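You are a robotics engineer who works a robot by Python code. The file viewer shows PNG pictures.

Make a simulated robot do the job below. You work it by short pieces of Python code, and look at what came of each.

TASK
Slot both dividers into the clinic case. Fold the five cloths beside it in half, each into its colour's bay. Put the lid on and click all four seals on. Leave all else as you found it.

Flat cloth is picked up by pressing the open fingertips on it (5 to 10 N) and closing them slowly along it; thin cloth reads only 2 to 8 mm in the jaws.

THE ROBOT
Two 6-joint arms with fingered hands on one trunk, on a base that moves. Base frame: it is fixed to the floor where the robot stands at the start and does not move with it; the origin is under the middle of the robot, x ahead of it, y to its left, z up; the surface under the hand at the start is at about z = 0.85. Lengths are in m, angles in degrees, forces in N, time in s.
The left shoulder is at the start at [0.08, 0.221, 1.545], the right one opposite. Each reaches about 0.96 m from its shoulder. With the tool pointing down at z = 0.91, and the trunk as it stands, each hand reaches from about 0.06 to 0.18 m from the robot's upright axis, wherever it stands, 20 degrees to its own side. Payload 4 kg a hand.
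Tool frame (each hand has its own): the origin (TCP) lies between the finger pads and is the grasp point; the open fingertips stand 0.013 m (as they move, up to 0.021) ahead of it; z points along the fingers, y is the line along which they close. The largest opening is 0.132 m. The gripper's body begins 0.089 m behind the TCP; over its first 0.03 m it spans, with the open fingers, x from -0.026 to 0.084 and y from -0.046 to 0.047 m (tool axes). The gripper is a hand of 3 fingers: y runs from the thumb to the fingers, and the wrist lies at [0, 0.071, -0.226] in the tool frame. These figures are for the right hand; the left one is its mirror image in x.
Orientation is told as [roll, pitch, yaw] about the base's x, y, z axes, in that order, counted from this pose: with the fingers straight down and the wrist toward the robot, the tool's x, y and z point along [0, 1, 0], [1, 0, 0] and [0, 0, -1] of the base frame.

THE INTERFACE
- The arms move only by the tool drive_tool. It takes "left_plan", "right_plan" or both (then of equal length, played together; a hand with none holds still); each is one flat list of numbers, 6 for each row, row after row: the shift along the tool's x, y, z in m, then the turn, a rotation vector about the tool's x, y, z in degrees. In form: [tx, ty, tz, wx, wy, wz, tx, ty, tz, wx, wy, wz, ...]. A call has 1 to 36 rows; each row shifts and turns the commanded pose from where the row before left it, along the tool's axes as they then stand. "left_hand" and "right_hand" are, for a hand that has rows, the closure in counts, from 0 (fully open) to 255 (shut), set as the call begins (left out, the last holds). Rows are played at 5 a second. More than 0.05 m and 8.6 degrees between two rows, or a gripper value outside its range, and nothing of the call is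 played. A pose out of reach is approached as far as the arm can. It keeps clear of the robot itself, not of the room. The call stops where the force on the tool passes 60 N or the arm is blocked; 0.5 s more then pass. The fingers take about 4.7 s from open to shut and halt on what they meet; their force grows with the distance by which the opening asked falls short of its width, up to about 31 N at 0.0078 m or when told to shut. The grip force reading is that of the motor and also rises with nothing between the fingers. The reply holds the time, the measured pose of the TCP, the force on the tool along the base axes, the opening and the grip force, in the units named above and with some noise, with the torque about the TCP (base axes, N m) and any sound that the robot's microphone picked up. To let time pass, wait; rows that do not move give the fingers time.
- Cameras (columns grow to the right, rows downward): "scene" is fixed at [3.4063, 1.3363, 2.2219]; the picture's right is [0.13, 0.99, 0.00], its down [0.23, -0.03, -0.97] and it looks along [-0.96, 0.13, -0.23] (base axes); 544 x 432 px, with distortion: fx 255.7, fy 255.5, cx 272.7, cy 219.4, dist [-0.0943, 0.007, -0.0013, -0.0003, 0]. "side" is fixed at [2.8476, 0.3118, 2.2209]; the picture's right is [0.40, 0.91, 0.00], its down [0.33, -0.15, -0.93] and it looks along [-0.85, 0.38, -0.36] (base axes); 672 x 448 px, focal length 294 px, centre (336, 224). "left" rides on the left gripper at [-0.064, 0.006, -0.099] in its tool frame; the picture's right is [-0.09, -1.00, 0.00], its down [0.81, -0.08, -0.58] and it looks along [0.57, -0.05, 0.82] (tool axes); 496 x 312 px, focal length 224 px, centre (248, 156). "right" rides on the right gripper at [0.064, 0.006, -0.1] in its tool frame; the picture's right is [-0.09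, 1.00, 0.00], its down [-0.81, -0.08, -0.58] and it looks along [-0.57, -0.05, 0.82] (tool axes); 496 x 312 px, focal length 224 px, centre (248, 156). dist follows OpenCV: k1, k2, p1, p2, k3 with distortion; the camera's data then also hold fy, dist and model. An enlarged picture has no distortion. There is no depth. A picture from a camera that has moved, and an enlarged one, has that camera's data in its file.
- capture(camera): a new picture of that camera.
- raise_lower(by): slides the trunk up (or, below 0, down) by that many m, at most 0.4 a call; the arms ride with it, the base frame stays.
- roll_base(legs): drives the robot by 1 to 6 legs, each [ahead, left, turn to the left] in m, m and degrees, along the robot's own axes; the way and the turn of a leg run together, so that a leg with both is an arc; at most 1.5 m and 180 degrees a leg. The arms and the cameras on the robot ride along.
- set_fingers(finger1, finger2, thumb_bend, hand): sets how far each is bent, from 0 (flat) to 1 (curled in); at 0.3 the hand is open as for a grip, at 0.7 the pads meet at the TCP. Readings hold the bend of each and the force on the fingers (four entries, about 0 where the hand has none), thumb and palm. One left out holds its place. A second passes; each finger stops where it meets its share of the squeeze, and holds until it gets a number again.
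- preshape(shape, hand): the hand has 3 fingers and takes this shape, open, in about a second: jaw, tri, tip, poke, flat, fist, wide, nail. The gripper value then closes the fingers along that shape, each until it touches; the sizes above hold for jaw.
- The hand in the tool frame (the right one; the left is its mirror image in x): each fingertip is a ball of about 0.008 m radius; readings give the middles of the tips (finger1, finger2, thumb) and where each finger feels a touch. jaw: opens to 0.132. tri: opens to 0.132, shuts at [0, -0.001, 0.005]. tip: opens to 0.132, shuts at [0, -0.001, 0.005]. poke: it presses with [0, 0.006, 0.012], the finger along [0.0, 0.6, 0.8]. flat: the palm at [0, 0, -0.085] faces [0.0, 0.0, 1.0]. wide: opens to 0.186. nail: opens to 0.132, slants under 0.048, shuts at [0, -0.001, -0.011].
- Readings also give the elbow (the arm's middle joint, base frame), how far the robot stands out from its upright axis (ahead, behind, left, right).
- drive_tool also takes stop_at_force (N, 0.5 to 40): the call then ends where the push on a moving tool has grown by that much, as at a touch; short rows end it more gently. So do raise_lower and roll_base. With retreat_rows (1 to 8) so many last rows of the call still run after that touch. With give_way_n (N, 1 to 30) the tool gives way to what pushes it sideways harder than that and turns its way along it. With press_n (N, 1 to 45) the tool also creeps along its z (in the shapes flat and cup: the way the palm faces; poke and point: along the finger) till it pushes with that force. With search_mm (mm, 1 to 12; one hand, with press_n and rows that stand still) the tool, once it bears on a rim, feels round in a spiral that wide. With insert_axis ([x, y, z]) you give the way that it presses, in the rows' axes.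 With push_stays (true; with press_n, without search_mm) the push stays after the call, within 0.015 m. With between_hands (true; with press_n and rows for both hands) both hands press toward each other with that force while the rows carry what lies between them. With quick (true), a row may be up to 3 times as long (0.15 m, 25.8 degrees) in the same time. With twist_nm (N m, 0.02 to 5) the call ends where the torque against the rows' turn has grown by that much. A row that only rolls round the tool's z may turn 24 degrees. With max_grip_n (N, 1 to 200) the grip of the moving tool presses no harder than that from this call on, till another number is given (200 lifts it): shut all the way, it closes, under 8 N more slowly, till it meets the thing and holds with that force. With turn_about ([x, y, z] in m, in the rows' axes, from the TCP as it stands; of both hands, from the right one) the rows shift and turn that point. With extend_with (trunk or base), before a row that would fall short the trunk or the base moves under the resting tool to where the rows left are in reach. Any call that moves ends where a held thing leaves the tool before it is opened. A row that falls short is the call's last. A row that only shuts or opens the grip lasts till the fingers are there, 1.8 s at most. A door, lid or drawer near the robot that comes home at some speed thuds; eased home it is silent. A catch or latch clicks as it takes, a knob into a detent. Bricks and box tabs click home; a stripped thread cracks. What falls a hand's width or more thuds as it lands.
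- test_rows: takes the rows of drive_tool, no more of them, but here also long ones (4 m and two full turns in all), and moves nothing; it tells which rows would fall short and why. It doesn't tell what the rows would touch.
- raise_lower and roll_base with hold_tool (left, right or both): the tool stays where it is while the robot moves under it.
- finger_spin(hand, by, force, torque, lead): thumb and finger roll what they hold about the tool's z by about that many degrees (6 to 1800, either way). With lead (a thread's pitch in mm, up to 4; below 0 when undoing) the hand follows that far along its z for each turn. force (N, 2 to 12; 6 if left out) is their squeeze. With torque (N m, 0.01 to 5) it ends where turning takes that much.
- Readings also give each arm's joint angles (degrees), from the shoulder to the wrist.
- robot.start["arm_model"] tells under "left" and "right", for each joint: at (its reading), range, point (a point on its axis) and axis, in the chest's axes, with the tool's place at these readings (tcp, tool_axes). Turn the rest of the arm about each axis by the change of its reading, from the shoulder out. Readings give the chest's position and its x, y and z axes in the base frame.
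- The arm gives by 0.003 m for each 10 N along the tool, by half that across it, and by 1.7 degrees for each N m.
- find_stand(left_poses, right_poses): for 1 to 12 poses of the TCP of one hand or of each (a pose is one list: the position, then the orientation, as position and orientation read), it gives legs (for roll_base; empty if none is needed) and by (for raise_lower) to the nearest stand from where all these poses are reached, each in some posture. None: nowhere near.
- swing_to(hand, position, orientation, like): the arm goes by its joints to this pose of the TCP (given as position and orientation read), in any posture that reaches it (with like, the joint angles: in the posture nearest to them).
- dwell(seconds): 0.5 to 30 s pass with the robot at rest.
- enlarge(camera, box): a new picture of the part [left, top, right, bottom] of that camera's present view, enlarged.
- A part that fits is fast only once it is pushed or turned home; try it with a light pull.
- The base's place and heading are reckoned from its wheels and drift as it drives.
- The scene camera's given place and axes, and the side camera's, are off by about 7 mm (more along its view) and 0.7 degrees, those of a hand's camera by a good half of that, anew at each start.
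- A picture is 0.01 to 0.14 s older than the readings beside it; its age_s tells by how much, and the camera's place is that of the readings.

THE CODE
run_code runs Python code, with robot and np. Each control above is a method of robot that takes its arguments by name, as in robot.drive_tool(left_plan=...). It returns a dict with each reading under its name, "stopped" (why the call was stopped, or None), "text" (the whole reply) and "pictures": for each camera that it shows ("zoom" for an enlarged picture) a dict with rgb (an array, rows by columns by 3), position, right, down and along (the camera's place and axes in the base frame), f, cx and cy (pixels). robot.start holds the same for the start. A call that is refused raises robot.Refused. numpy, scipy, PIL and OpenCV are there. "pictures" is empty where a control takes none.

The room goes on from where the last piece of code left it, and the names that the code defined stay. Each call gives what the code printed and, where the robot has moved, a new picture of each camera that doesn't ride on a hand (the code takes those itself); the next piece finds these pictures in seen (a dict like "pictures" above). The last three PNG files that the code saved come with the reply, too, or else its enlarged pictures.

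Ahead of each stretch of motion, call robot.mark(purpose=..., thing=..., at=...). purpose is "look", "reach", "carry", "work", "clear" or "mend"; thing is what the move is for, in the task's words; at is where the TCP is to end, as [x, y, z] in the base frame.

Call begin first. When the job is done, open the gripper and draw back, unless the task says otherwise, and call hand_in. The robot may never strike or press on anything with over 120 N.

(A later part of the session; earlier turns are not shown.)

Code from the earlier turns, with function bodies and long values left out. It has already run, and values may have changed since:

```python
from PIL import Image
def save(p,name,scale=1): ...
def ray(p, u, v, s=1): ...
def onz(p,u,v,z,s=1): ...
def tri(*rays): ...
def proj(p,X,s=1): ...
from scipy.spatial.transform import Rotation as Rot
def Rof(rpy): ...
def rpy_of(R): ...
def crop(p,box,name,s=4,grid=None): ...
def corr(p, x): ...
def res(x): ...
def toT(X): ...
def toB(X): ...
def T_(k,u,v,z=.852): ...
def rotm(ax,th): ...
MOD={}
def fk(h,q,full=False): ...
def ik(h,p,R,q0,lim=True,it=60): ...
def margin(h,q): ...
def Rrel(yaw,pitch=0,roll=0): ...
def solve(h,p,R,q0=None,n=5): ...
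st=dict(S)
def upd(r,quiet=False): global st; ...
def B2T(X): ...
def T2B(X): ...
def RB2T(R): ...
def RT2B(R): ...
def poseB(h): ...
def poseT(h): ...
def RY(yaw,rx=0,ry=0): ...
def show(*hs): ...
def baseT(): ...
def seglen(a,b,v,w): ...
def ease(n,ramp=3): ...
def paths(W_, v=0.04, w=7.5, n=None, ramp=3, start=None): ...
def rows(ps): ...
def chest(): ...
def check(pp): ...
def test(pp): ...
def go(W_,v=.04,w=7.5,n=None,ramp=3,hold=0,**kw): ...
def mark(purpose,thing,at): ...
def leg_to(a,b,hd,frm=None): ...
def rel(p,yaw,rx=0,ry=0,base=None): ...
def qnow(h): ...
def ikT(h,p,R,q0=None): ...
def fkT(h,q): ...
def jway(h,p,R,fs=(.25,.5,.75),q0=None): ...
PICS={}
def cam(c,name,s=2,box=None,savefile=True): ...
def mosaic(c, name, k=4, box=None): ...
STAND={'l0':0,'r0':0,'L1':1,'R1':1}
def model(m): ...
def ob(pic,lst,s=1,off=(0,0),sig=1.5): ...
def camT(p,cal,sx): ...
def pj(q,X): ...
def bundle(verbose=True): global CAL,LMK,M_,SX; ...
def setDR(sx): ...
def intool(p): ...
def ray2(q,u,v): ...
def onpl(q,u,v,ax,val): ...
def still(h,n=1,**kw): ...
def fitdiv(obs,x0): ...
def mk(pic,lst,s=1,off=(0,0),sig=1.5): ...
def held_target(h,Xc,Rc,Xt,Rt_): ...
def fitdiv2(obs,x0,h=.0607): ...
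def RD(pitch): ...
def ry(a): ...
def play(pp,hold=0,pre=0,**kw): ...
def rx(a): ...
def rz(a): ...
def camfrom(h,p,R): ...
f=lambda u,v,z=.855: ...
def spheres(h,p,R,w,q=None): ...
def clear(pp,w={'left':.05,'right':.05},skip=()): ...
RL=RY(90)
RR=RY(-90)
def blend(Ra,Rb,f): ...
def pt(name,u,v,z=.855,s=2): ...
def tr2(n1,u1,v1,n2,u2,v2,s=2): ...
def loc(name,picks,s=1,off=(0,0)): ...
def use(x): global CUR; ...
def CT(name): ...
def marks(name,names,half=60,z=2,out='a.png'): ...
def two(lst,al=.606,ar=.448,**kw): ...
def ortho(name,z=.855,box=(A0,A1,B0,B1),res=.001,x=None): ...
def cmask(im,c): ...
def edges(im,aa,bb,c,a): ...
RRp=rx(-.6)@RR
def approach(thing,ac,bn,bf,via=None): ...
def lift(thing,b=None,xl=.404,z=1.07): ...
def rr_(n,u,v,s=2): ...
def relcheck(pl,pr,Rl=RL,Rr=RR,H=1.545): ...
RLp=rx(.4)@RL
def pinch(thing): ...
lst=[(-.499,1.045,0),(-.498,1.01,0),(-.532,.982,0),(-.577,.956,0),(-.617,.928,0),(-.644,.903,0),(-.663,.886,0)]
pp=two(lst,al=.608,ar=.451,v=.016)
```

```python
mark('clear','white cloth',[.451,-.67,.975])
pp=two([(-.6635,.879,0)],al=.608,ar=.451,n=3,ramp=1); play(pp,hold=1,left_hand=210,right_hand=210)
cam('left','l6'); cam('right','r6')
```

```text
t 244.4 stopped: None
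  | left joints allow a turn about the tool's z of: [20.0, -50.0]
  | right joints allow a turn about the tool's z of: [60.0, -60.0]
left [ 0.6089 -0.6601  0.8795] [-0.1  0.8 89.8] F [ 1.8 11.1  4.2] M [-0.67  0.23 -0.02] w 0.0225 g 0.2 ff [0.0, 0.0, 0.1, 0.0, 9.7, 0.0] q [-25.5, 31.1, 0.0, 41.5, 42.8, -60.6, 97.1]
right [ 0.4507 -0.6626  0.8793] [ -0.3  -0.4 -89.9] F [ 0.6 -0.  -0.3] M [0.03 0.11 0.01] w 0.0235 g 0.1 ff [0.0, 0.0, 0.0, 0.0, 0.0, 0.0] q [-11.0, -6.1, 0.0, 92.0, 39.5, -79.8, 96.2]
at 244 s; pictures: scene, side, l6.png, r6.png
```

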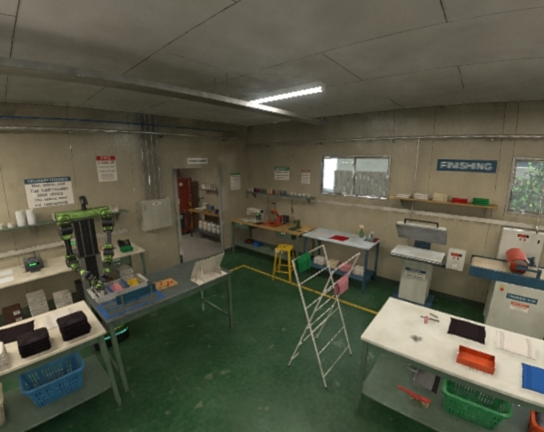

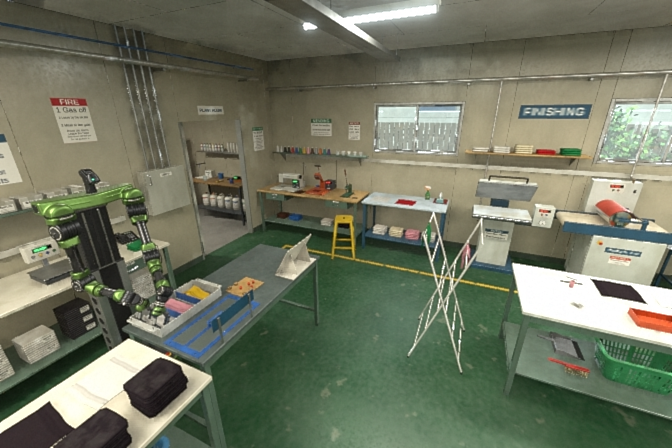

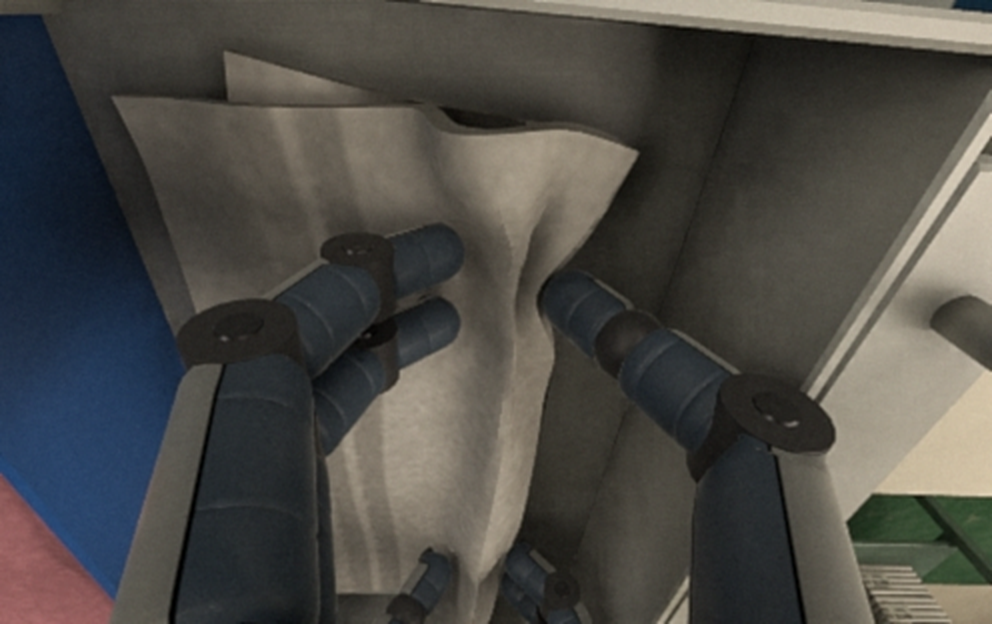

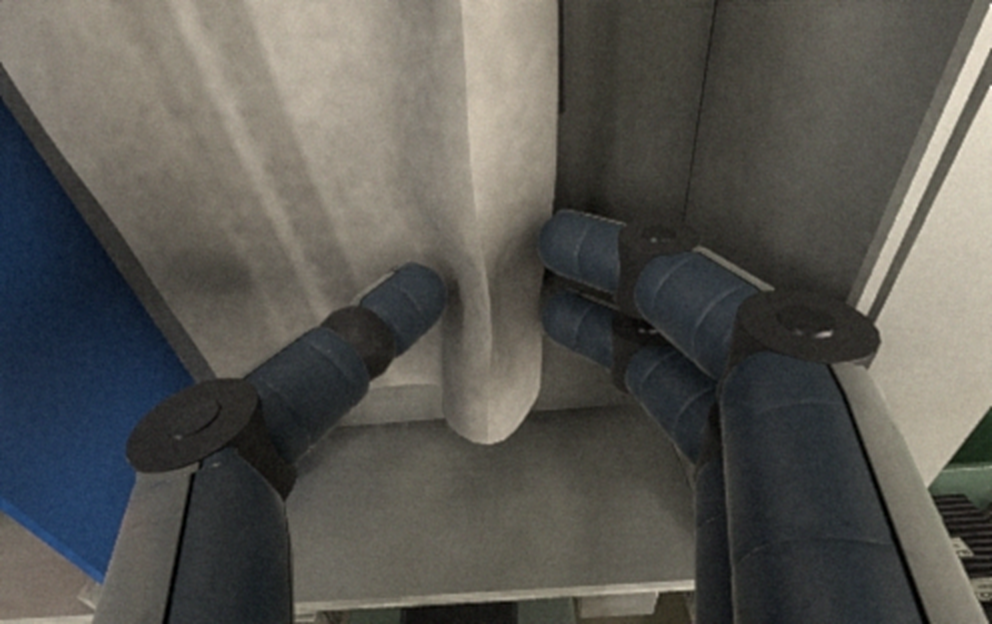

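```python
pp=paths({'left':[([.608,b,z],RL) for b,z in((-.659,.887),(-.664,.898),(-.673,.911),(-.677,.935),(-.67,.98))],
          'right':[([.451,b,z],RR) for b,z in((-.665,.886),(-.672,.896),(-.681,.909),(-.682,.935),(-.67,.98))]},v=.014); check(pp); play(pp)
mosaic('left','L9'); save(PICS['L9'],'a.png',.6); cam('right','r6'); cam('side','S1',1,box=[120,272,232,347])
```

```text
left 10 rows; min margin 38.5 at 0 max err 0.0001 max dq 3 end q [-27.  28.  65.  37. -75. 112.]
right 10 rows; min margin 21.6 at 9 max err 0.0001 max dq 3 end q [ -9.  -6. 109.  39. -93. 105.]
t 247.9 stopped: None
  | left joints allow a turn about the tool's z of: [70.0, -50.0]
  | right joints allow a turn about the tool's z of: [60.0, -30.0]
left [ 0.6073 -0.6746  0.9798] [ 0.1 -0.8 89.8] F [1.6 1.2 0.7] M [-0.21  0.26 -0.06] w 0.0227 g 0.0 ff [0.1, 0.0, 0.1, 0.0, 0.0, 0.0] q [-27.4, 27.2, 0.0, 65.6, 35.6, -75.6, 113.1]
right [ 0.451  -0.6702  0.9796] [ -0.1   0.5 -90.3] F [ 0.6 -0.5 -0.5] M [0.08 0.09 0.01] w 0.0232 g 0.1 ff [0.1, 0.1, 0.0, 0.0, 0.1, 0.0] q [-9.4, -7.1, 0.0, 109.6, 39.8, -93.1, 105.7]
at 248 s; pictures: scene, side, a.png, r6.png, S1.png
```

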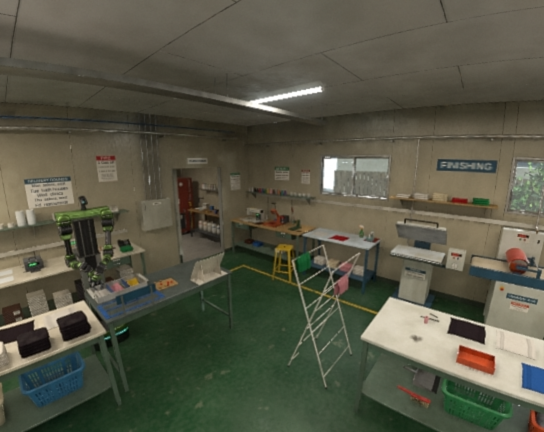

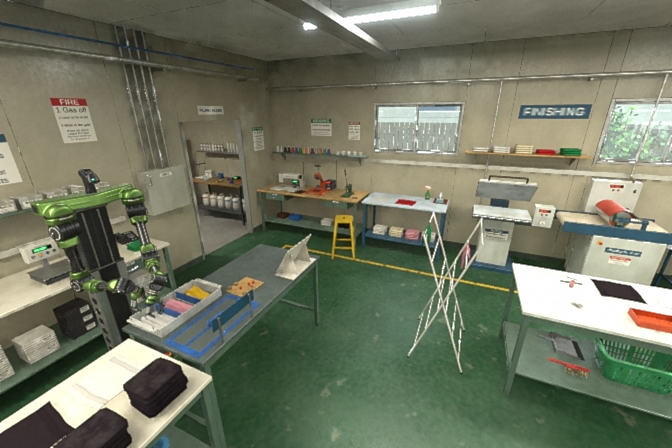

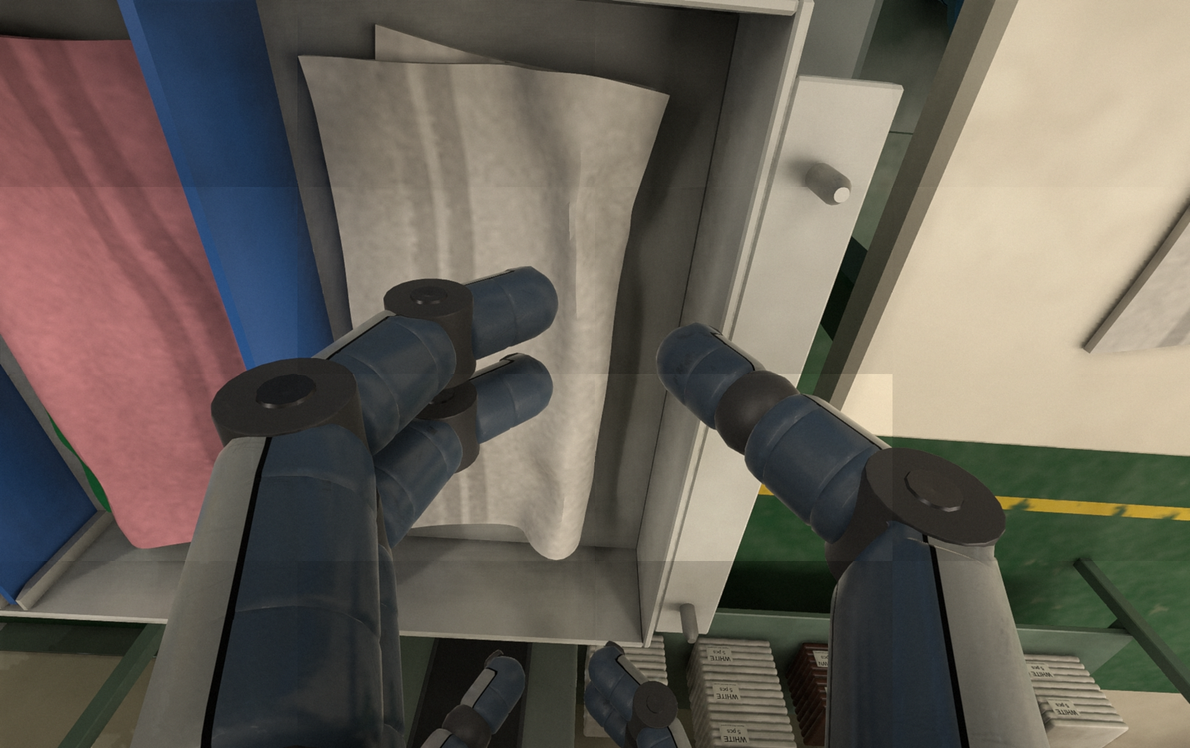

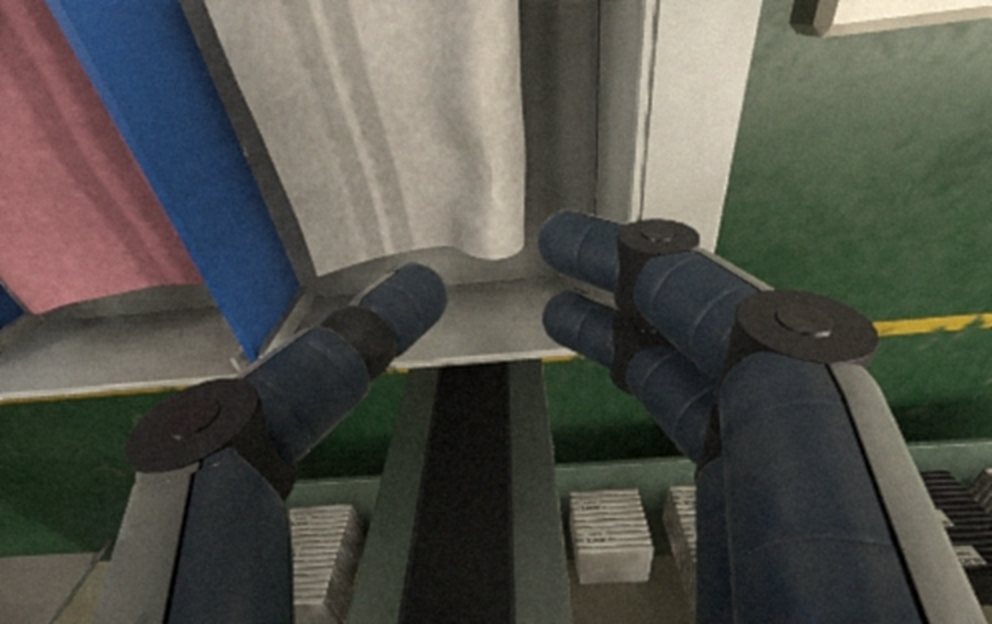

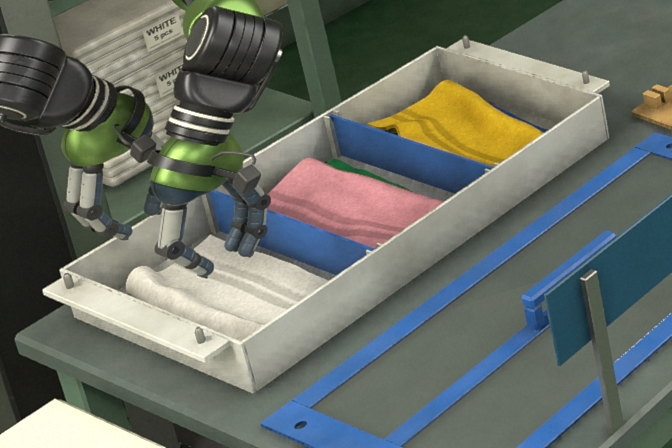

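```python
q=CT('L9')
for n in('pinRF','pinRN','flRF','ctRN','flRN','ctRF'): print(n,(pj(q,LMK[n])*.6).round(1))
print('upper far',pt('L9',299,56,.859,.6),'lower far',pt('L9',375,24,.856,.6),'fold far',pt('L9',668,95,.862,.6))
print('upper near',pt('r6',317,276,.86))
print('loop near',tri(rr_('L9',556,558,.6),rr_('r6',496,259)))
mosaic('right','R9',box=(62,0,310,156),k=6); save(PICS['R9'],'b.png',.8)
cam('side','S1',2,box=[132,304,177,334]); cam('scene','S2',2,box=[85,280,125,312])
```

```text
pinRF [844.  197.9]
pinRN [692.4 639.9]
flRF [906.   91.5]
ctRN [648.1 648.9]
flRN [707.1 633.5]
ctRF [816.4   3.8]
upper far [ 0.6495 -0.5612] lower far [ 0.6614 -0.5886] fold far [ 0.649  -0.6939]
upper near [ 0.3966 -0.5636]
loop near (array([ 0.414 , -0.6662,  0.889 ]), [0.0005, 0.0005])
at 248 s; pictures: b.png, S1.png, S2.png
```

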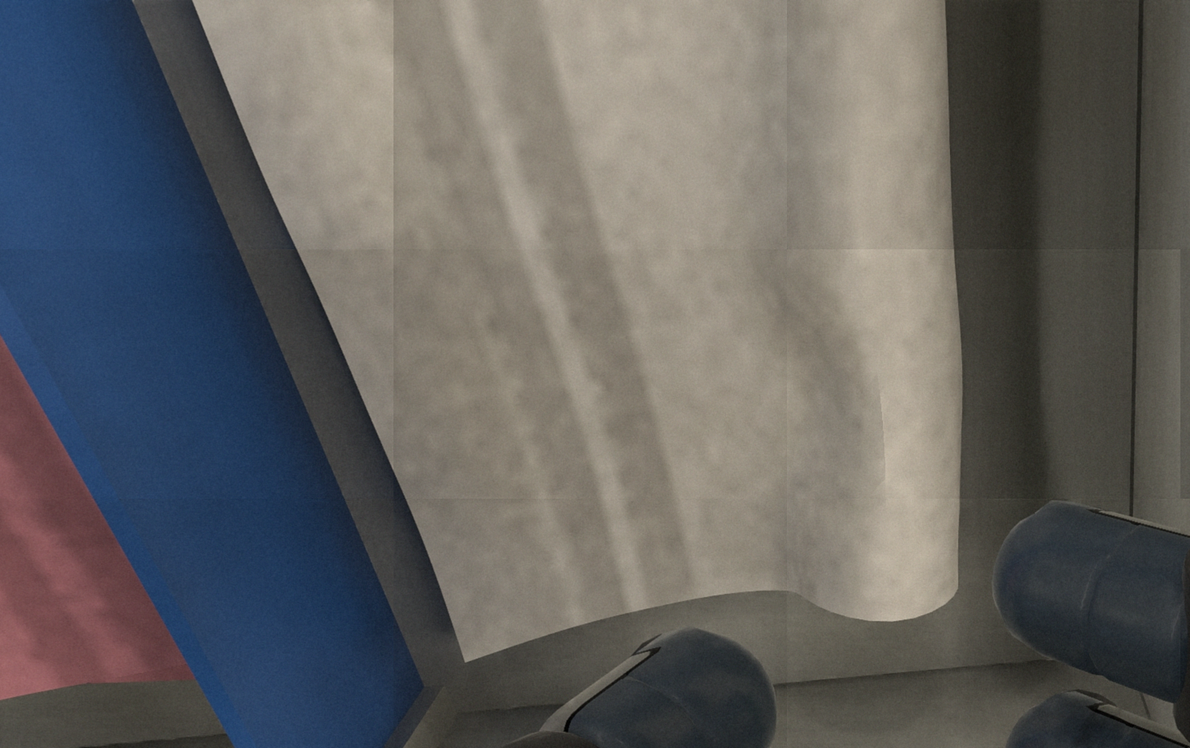

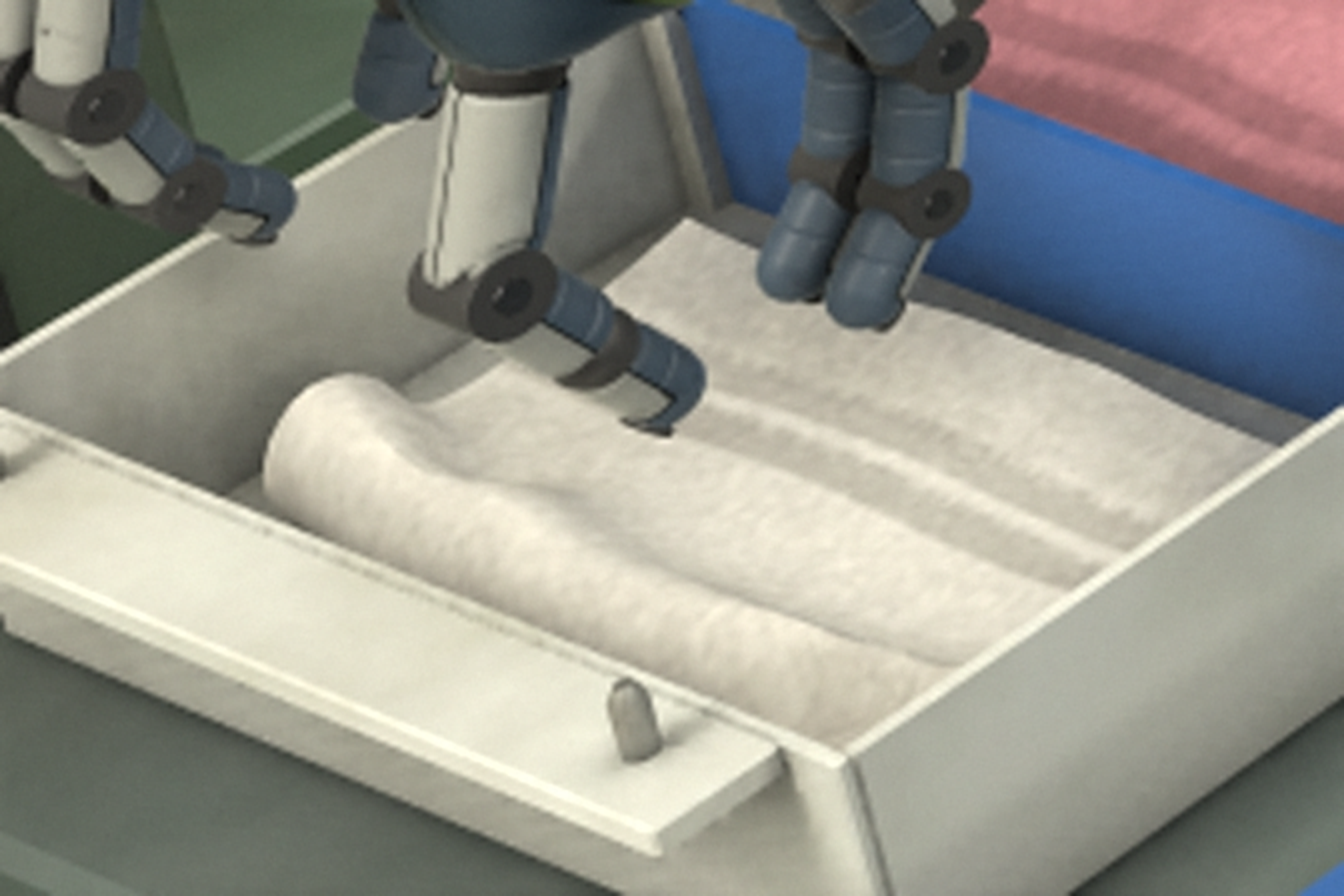

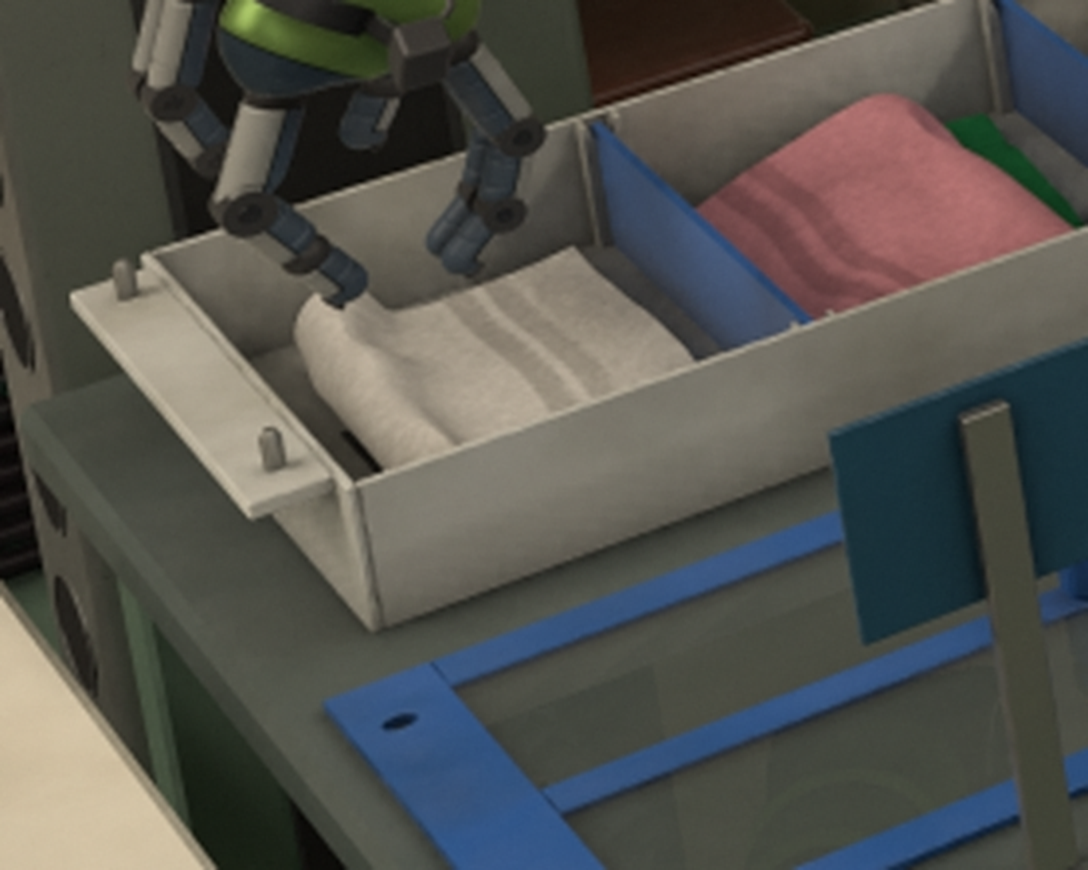

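```python
mark('work','white cloth (even the halves)',[.451,-.633,.873])
pp=paths({'left':[([.61,-.622,.92],RLp),([.61,-.618,.877],RLp)],'right':[([.451,-.618,.92],RRp),([.451,-.613,.877],RRp)]},v=.024); check(pp); play(pp)
cam('left','l6'); print(pt('l6',100,100))
```

```text
left 7 rows; min margin 39.7 at 0 max err 0.0002 max dq 6 end q [-21.  29.  45.  41. -64.  96.]
right 7 rows; min margin 23.0 at 0 max err 0.0001 max dq 4 end q [-19.  -3.  89.  38. -74. 102.]
t 249.8 stopped: None
  | left joints allow a turn about the tool's z of: [30.0, -50.0]
  | right joints allow a turn about the tool's z of: [50.0, -70.0]
left [ 0.61   -0.6176  0.8771] [ 0.2 -0.4 90.1] F [1.3 1.1 2. ] M [-0.18  0.23 -0.03] w 0.0227 g 0.0 ff [0.0, 0.0, 0.1, 0.0, 0.0, 0.0] q [-21.7, 27.5, 0.0, 47.4, 41.0, -64.9, 96.7]
right [ 0.4516 -0.6135  0.8775] [  0.2  -0.9 -90.3] F [ 0.7 -0.3  0.3] M [0.06 0.1  0.02] w 0.0232 g 0.1 ff [0.0, 0.0, 0.1, 0.1, 0.1, 0.0] q [-19.5, -4.1, 0.0, 89.8, 38.0, -73.8, 103.0]
[ 0.6475 -0.5116]
at 250 s; pictures: scene, side, l6.png
```

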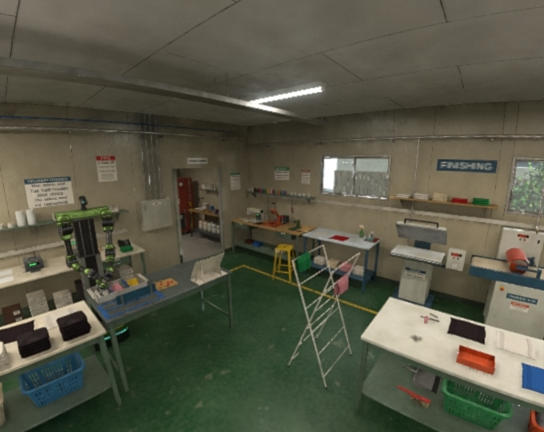

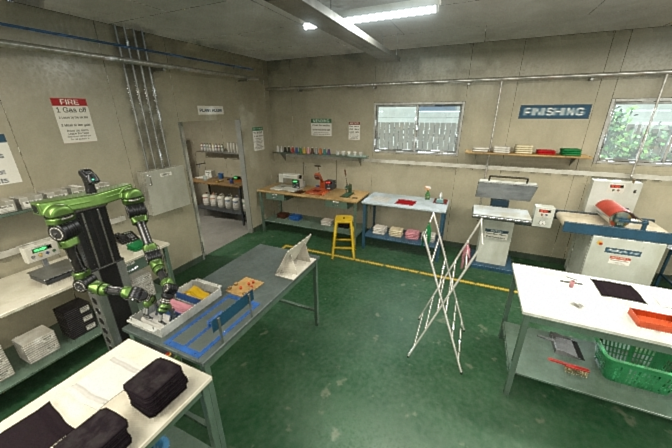

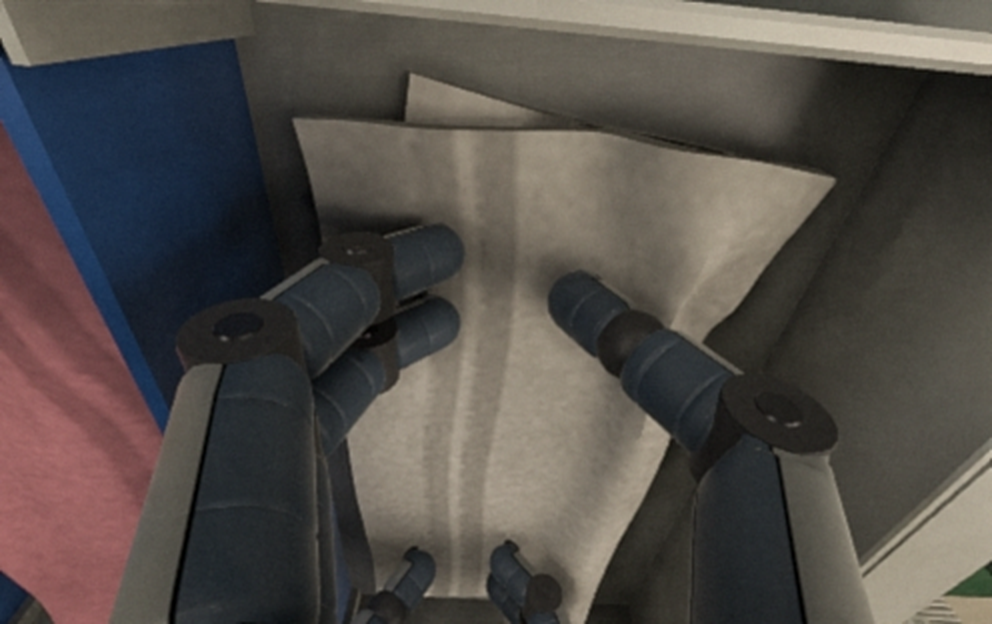

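```python
pl,Rl=poseT('left'); pr,Rr=poseT('right')
pp=paths({'left':[(pl+[.005,-.022,0],Rl)],'right':[(pr+[0,-.017,0],Rr)]},n=6,ramp=1)
play(pp,pre=4,press_n=3)
cam('left','l6'); cam('right','r6')
```

```text
t 252.5 stopped: None
  | left joints allow a turn about the tool's z of: [20.0, -50.0]
  | right joints allow a turn about the tool's z of: [50.0, -70.0]
left [ 0.6142 -0.6396  0.8755] [ 0.1 -0.4 90.1] F [1.8 1.9 2.7] M [-0.19  0.25 -0.05] w 0.0222 g 0.1 ff [0.0, 0.0, 0.1, 0.0, 0.0, 0.0] q [-23.7, 30.9, 0.0, 41.4, 41.6, -61.6, 96.4]
right [ 0.4514 -0.6294  0.875 ] [  0.2  -0.8 -90.3] F [0.7 1.5 1.8] M [-0.02  0.08  0.  ] w 0.0225 g 0.1 ff [0.1, 0.0, 0.0, 0.1, 0.0, 0.0] q [-16.9, -4.9, 0.0, 90.1, 38.5, -75.1, 100.6]
at 253 s; pictures: scene, side, l6.png, r6.png
```

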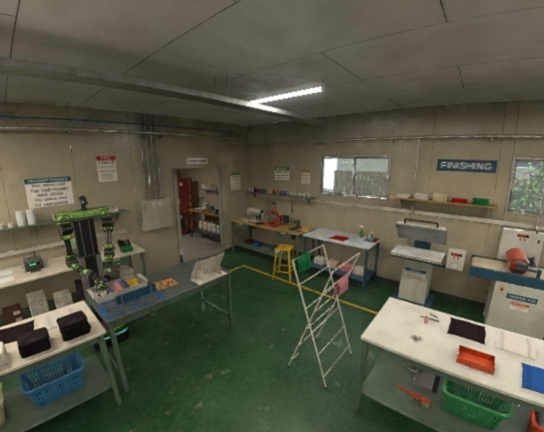

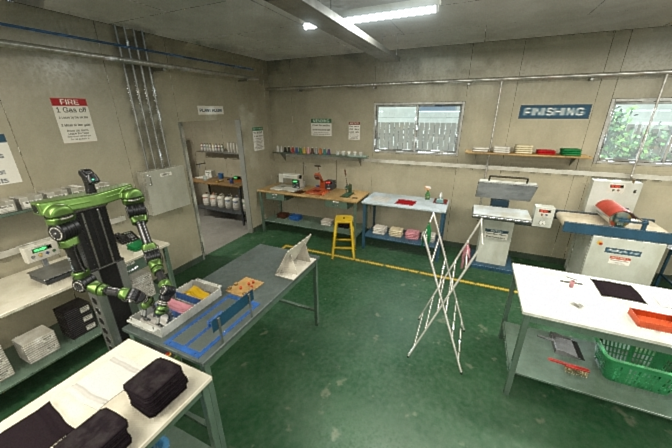

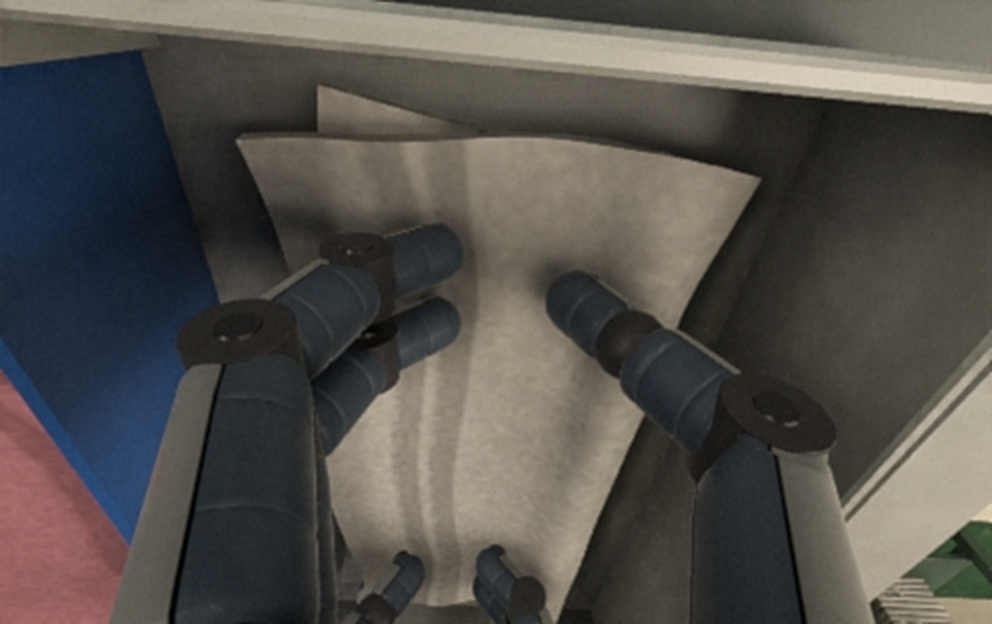

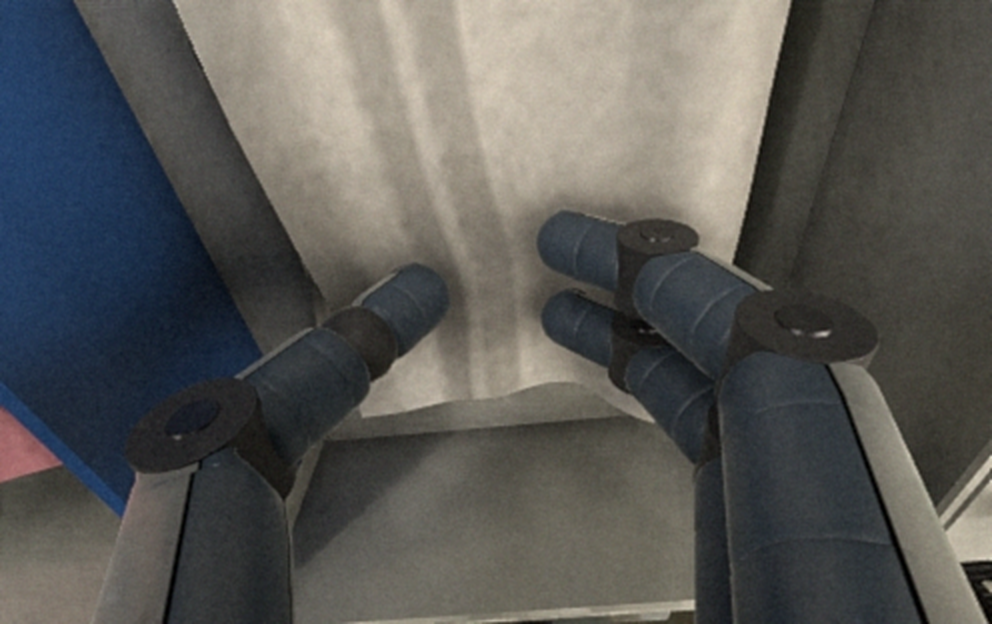

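```python
print('upper far',pt('l6',238,137,.861),'lower far',pt('l6',318,87,.857),'fold far',pt('l6',761,179,.862))
print('upper near',pt('r6',362,416,.861),'edge',pt('r6',175,2,.861),pt('r6',322,297,.861),'lower edge?',pt('r6',315,305,.857))
mosaic('right','R9',box=(100,100,224,230),k=6); save(PICS['R9'],'b.png',1)
```

```text
upper far [ 0.6481 -0.57  ] lower far [ 0.6605 -0.5897] fold far [ 0.6502 -0.702 ]
upper near [ 0.3978 -0.5779] edge [ 0.52   -0.5727] [ 0.4483 -0.5797] lower edge? [ 0.4433 -0.5746]
at 253 s; pictures: b.png
```

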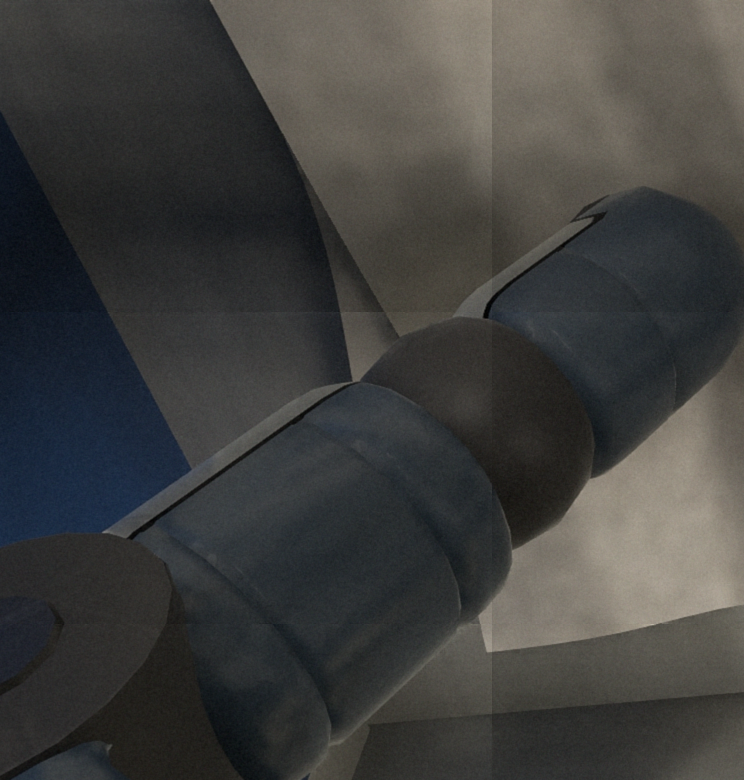

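```python
pl,Rl=poseT('left')
pp=paths({'left':[(pl+[.004,-.012,0],Rl)]},n=4,ramp=1)
play(pp,pre=1,press_n=4.2)
cam('left','l6')
```

```text
t 254.2 stopped: None
  | left joints allow a turn about the tool's z of: [10.0, -50.0]
left [ 0.6183 -0.651   0.8746] [ 0.2 -0.5 90.2] F [-0.2  3.5  3. ] M [-0.19  0.24 -0.03] w 0.024 g 0.0 ff [0.0, 0.1, 0.1, 0.0, 0.1, 0.1] q [-24.6, 33.7, 0.0, 36.3, 42.4, -59.3, 95.5]
at 254 s; pictures: scene, side, l6.png
```

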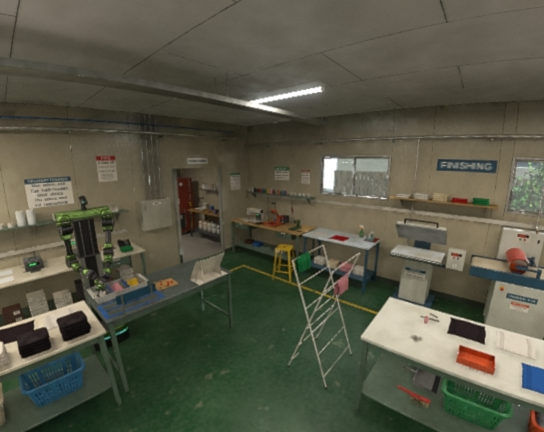

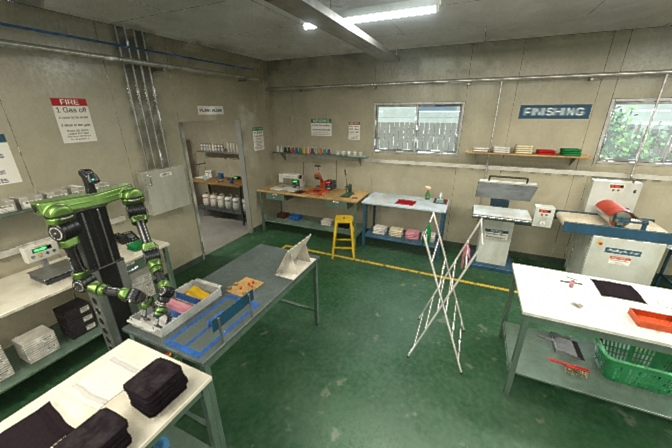

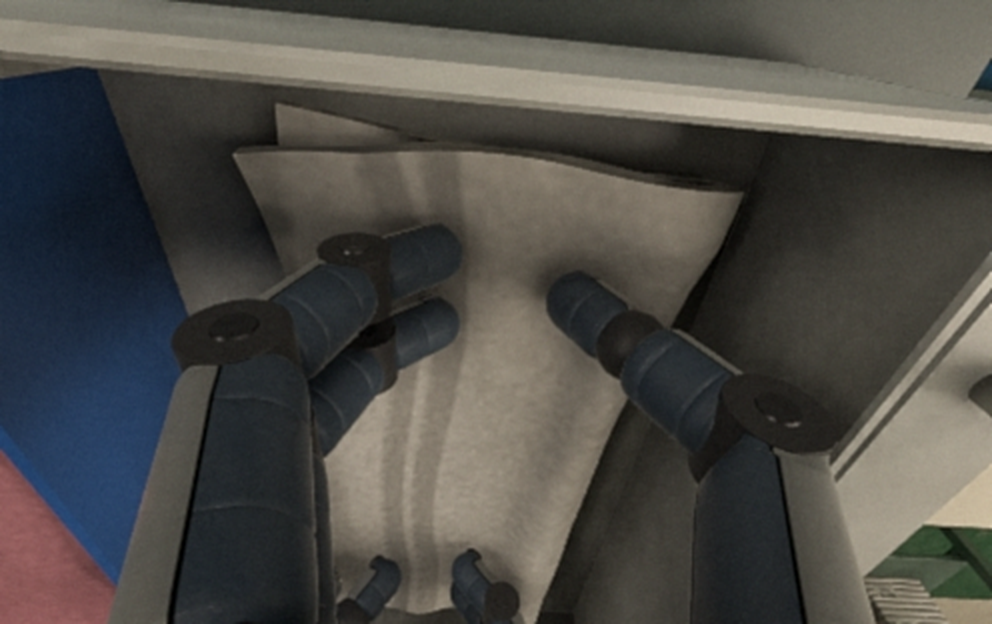

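```python
print('upper far',pt('l6',234,153,.861),'lower far',pt('l6',275,104,.857))
for n,p in PICS.items():
    try:
        q=CT(n); X=np.array([[.881,-.535,.895],[.881,-.385,.895]]); uv=pj(q,X); H,W_=p['rgb'].shape[:2]
        ins=[(0<u<W_ and 0<v<H and (x-q['position'])@q['along']>0) for (u,v),x in zip(uv,X)]
        if any(ins) and p['cam'] in('left','right'): print(n,p['cam'],uv.round(),(W_,H),q['position'].round(3),n in STAND)
    except Exception as e: print(n,e)
cam('side','H1',2,box=[200,304,230,336]); cam('scene','H2',2,box=[116,284,146,308])
```

```text
upper far [ 0.6483 -0.5798] lower far [ 0.6599 -0.5904]
r1 right [[329. 232.]
 [395. 239.]] (496, 312) [ 0.465 -0.773  1.124] False
R1 right [[1335.  912.]
 [1598.  945.]] (1984, 1248) [ 0.487 -0.783  1.124] True
R2 right [[326. 614.]
 [586. 643.]] (992, 624) [ 0.464 -0.773  1.124] False
r2 right [[-199.  -42.]
 [  52.   70.]] (496, 312) [ 0.602 -0.351  1.12 ] False
at 254 s; pictures: H1.png, H2.png
```

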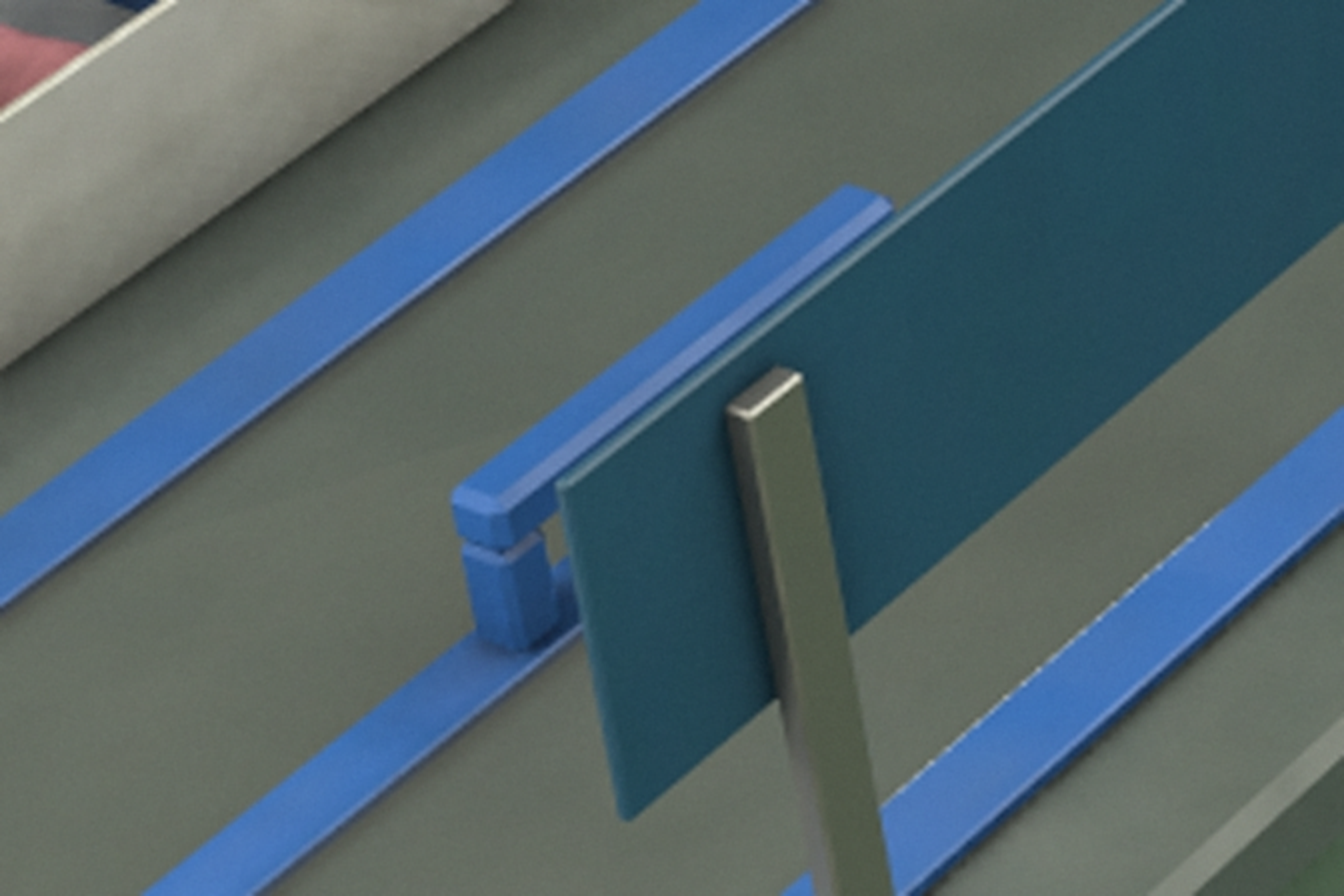

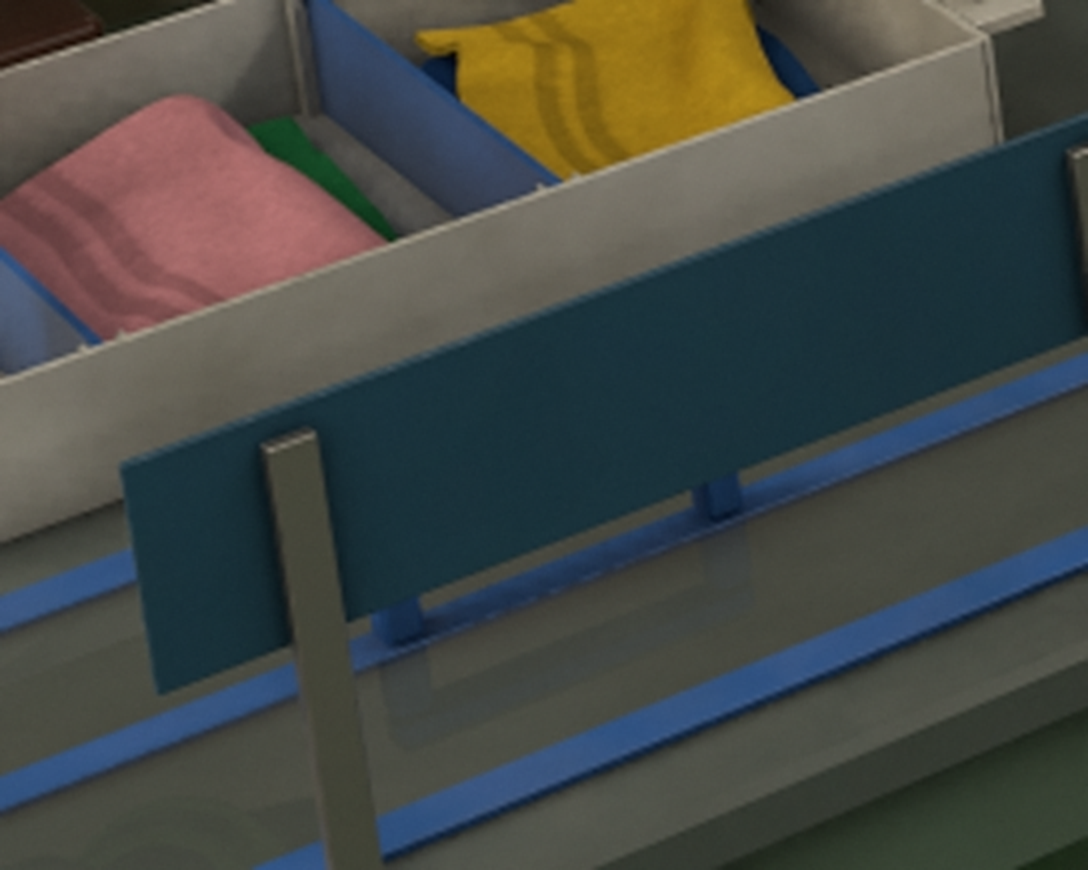

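```python
q=CT('H1')
f=lambda u,v,ax,val,q=q:onpl(q,(u+.5)/2-.5,(v+.5)/2-.5,ax,val).round(4)
print('top R',f(478,490,0,.881),'top L',f(866,192,0,.881))
print('post foot far-right corner',f(522,653,2,.854),'near-right',f(477,635,2,.854),'far-left',f(559,622,2,.854))
print('bar far-right corner top/bottom',f(506,512,0,.889),f(508,545,0,.889))
p=PICS['R1']; Image.fromarray(p['rgb'][820:1060,1280:1680]).resize((1200,720),Image.LANCZOS).save('a.png')
print(MOD['right']['rng'],MOD['left']['rng'])
```

```text
top R [ 0.881  -0.5232  0.9002] top L [ 0.881  -0.3976  0.8993]
post foot far-right corner [ 0.8861 -0.5239  0.854 ] near-right [ 0.871  -0.5236  0.854 ] far-left [ 0.8857 -0.512   0.854 ]
bar far-right corner top/bottom [ 0.889  -0.523   0.8962] [ 0.889  -0.5242  0.8874]
[[-107.  107.]
 [ -66.  124.]
 [   2.  147.]
 [-164.  164.]
 [-115.  115.]
 [-172.  172.]] [[-107.  107.]
 [ -66.  124.]
 [   2.  147.]
 [-164.  164.]
 [-115.  115.]
 [-172.  172.]]
at 254 s; pictures: a.png
```

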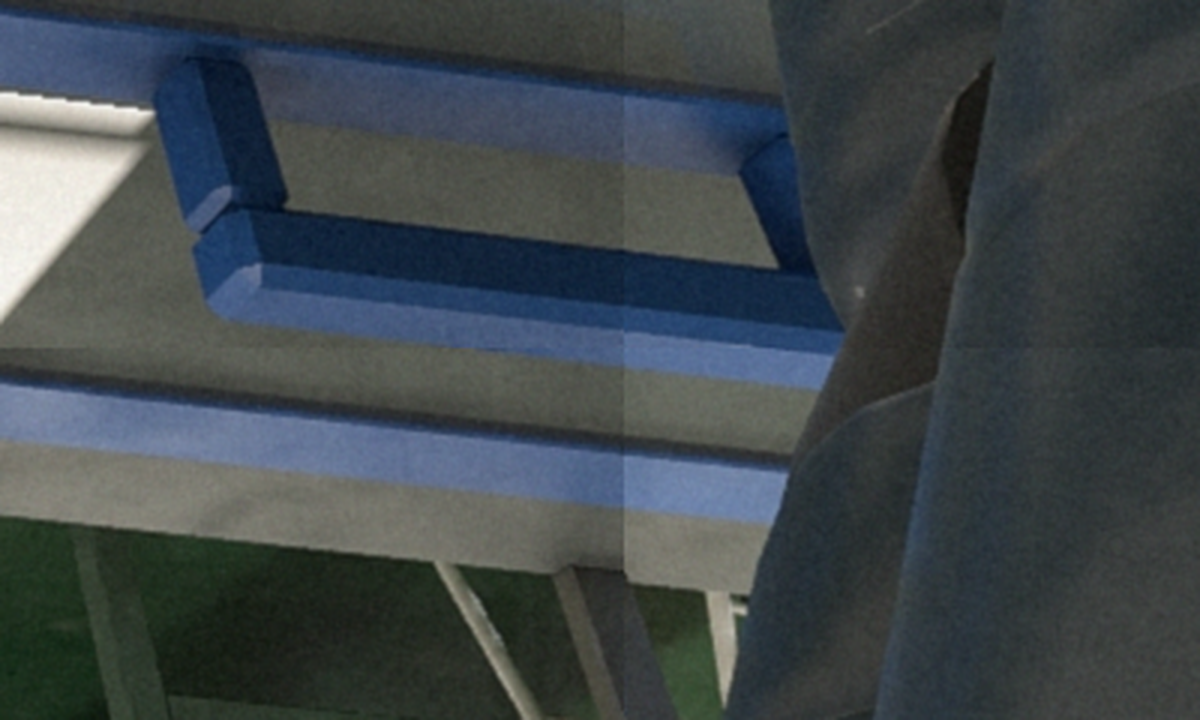

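```python
import itertools,time
PTS=[(.881,-.4603,.897),(.881,-.4603,1.0),(.70,-.4603,1.0),(.526,-.4608,1.0),(.526,-.4608,.963)]
def legclear(a,b,hd):
    Rz=Rot.from_euler('z',hd,degrees=True).as_matrix()[:2,:2]; d=[]
    for L in((.39,-.733),(.398,.683)):
        x=np.abs(Rz.T@(np.array(L)-[a,b]))-.29; d.append(np.linalg.norm(np.maximum(x,0))+min(max(x),0)-.025)
    return min(d)
def evalstand(h,yaw,a,b,hd,H,pts=PTS,seeds=None):
    Rz=Rot.from_euler('z',hd,degrees=True).as_matrix(); best=(-99,None)
    sg=1 if h=='right' else -1
    for q0 in seeds or([0,10,70,0,-100,0],[0,10,70,0,-100,sg*170],[0,10,70,0,-100,-sg*170]):
        q=np.array(q0,float); ms=[]; Q=[]
        for p in pts:
            q,e=ik(h,Rz.T@(np.array(p)-[a,b,0])-[0,0,H],Rz.T@RY(yaw),q,lim=False,it=25); ms.append(margin(h,q)-e*3000); Q.append(q.round())
            if ms[-1]<-10: break
        if min(ms)>best[0]: best=(min(ms),Q)
    return best
print(st['chest position'] if 'chest position' in st else [k for k in st if 'chest' in k], chest()[0], baseT())
for h in('left','right'):
    for yaw in(0,180):
        print(h,yaw,evalstand(h,yaw,.26,-.36,0,1.585))
```

```text
[0.4352, -0.4091, 1.5452] [ 0.4352 -0.4091  1.5452] [ 0.035  -0.5797  0.2458]
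left 0 (-99, None)
left 180 (np.float64(-73.99652718235623), [array([ -34.,   51.,    0.,  -49.,  -25., -107.])])
right 0 (-99, None)
right 180 (np.float64(9.294303955850536), [array([ -14.,   21.,   53.,  -15.,  -37., -157.]), array([ -14.,   17.,   77.,  -11.,  -56., -163.]), array([ -22.,  -10.,  109.,  -16.,  -62., -155.]), array([ -45.,  -33.,  125.,  -30.,  -65., -129.]), array([ -45.,  -32.,  119.,  -32.,  -60., -125.])])
at 254 s; pictures: none, as the robot has not moved
```

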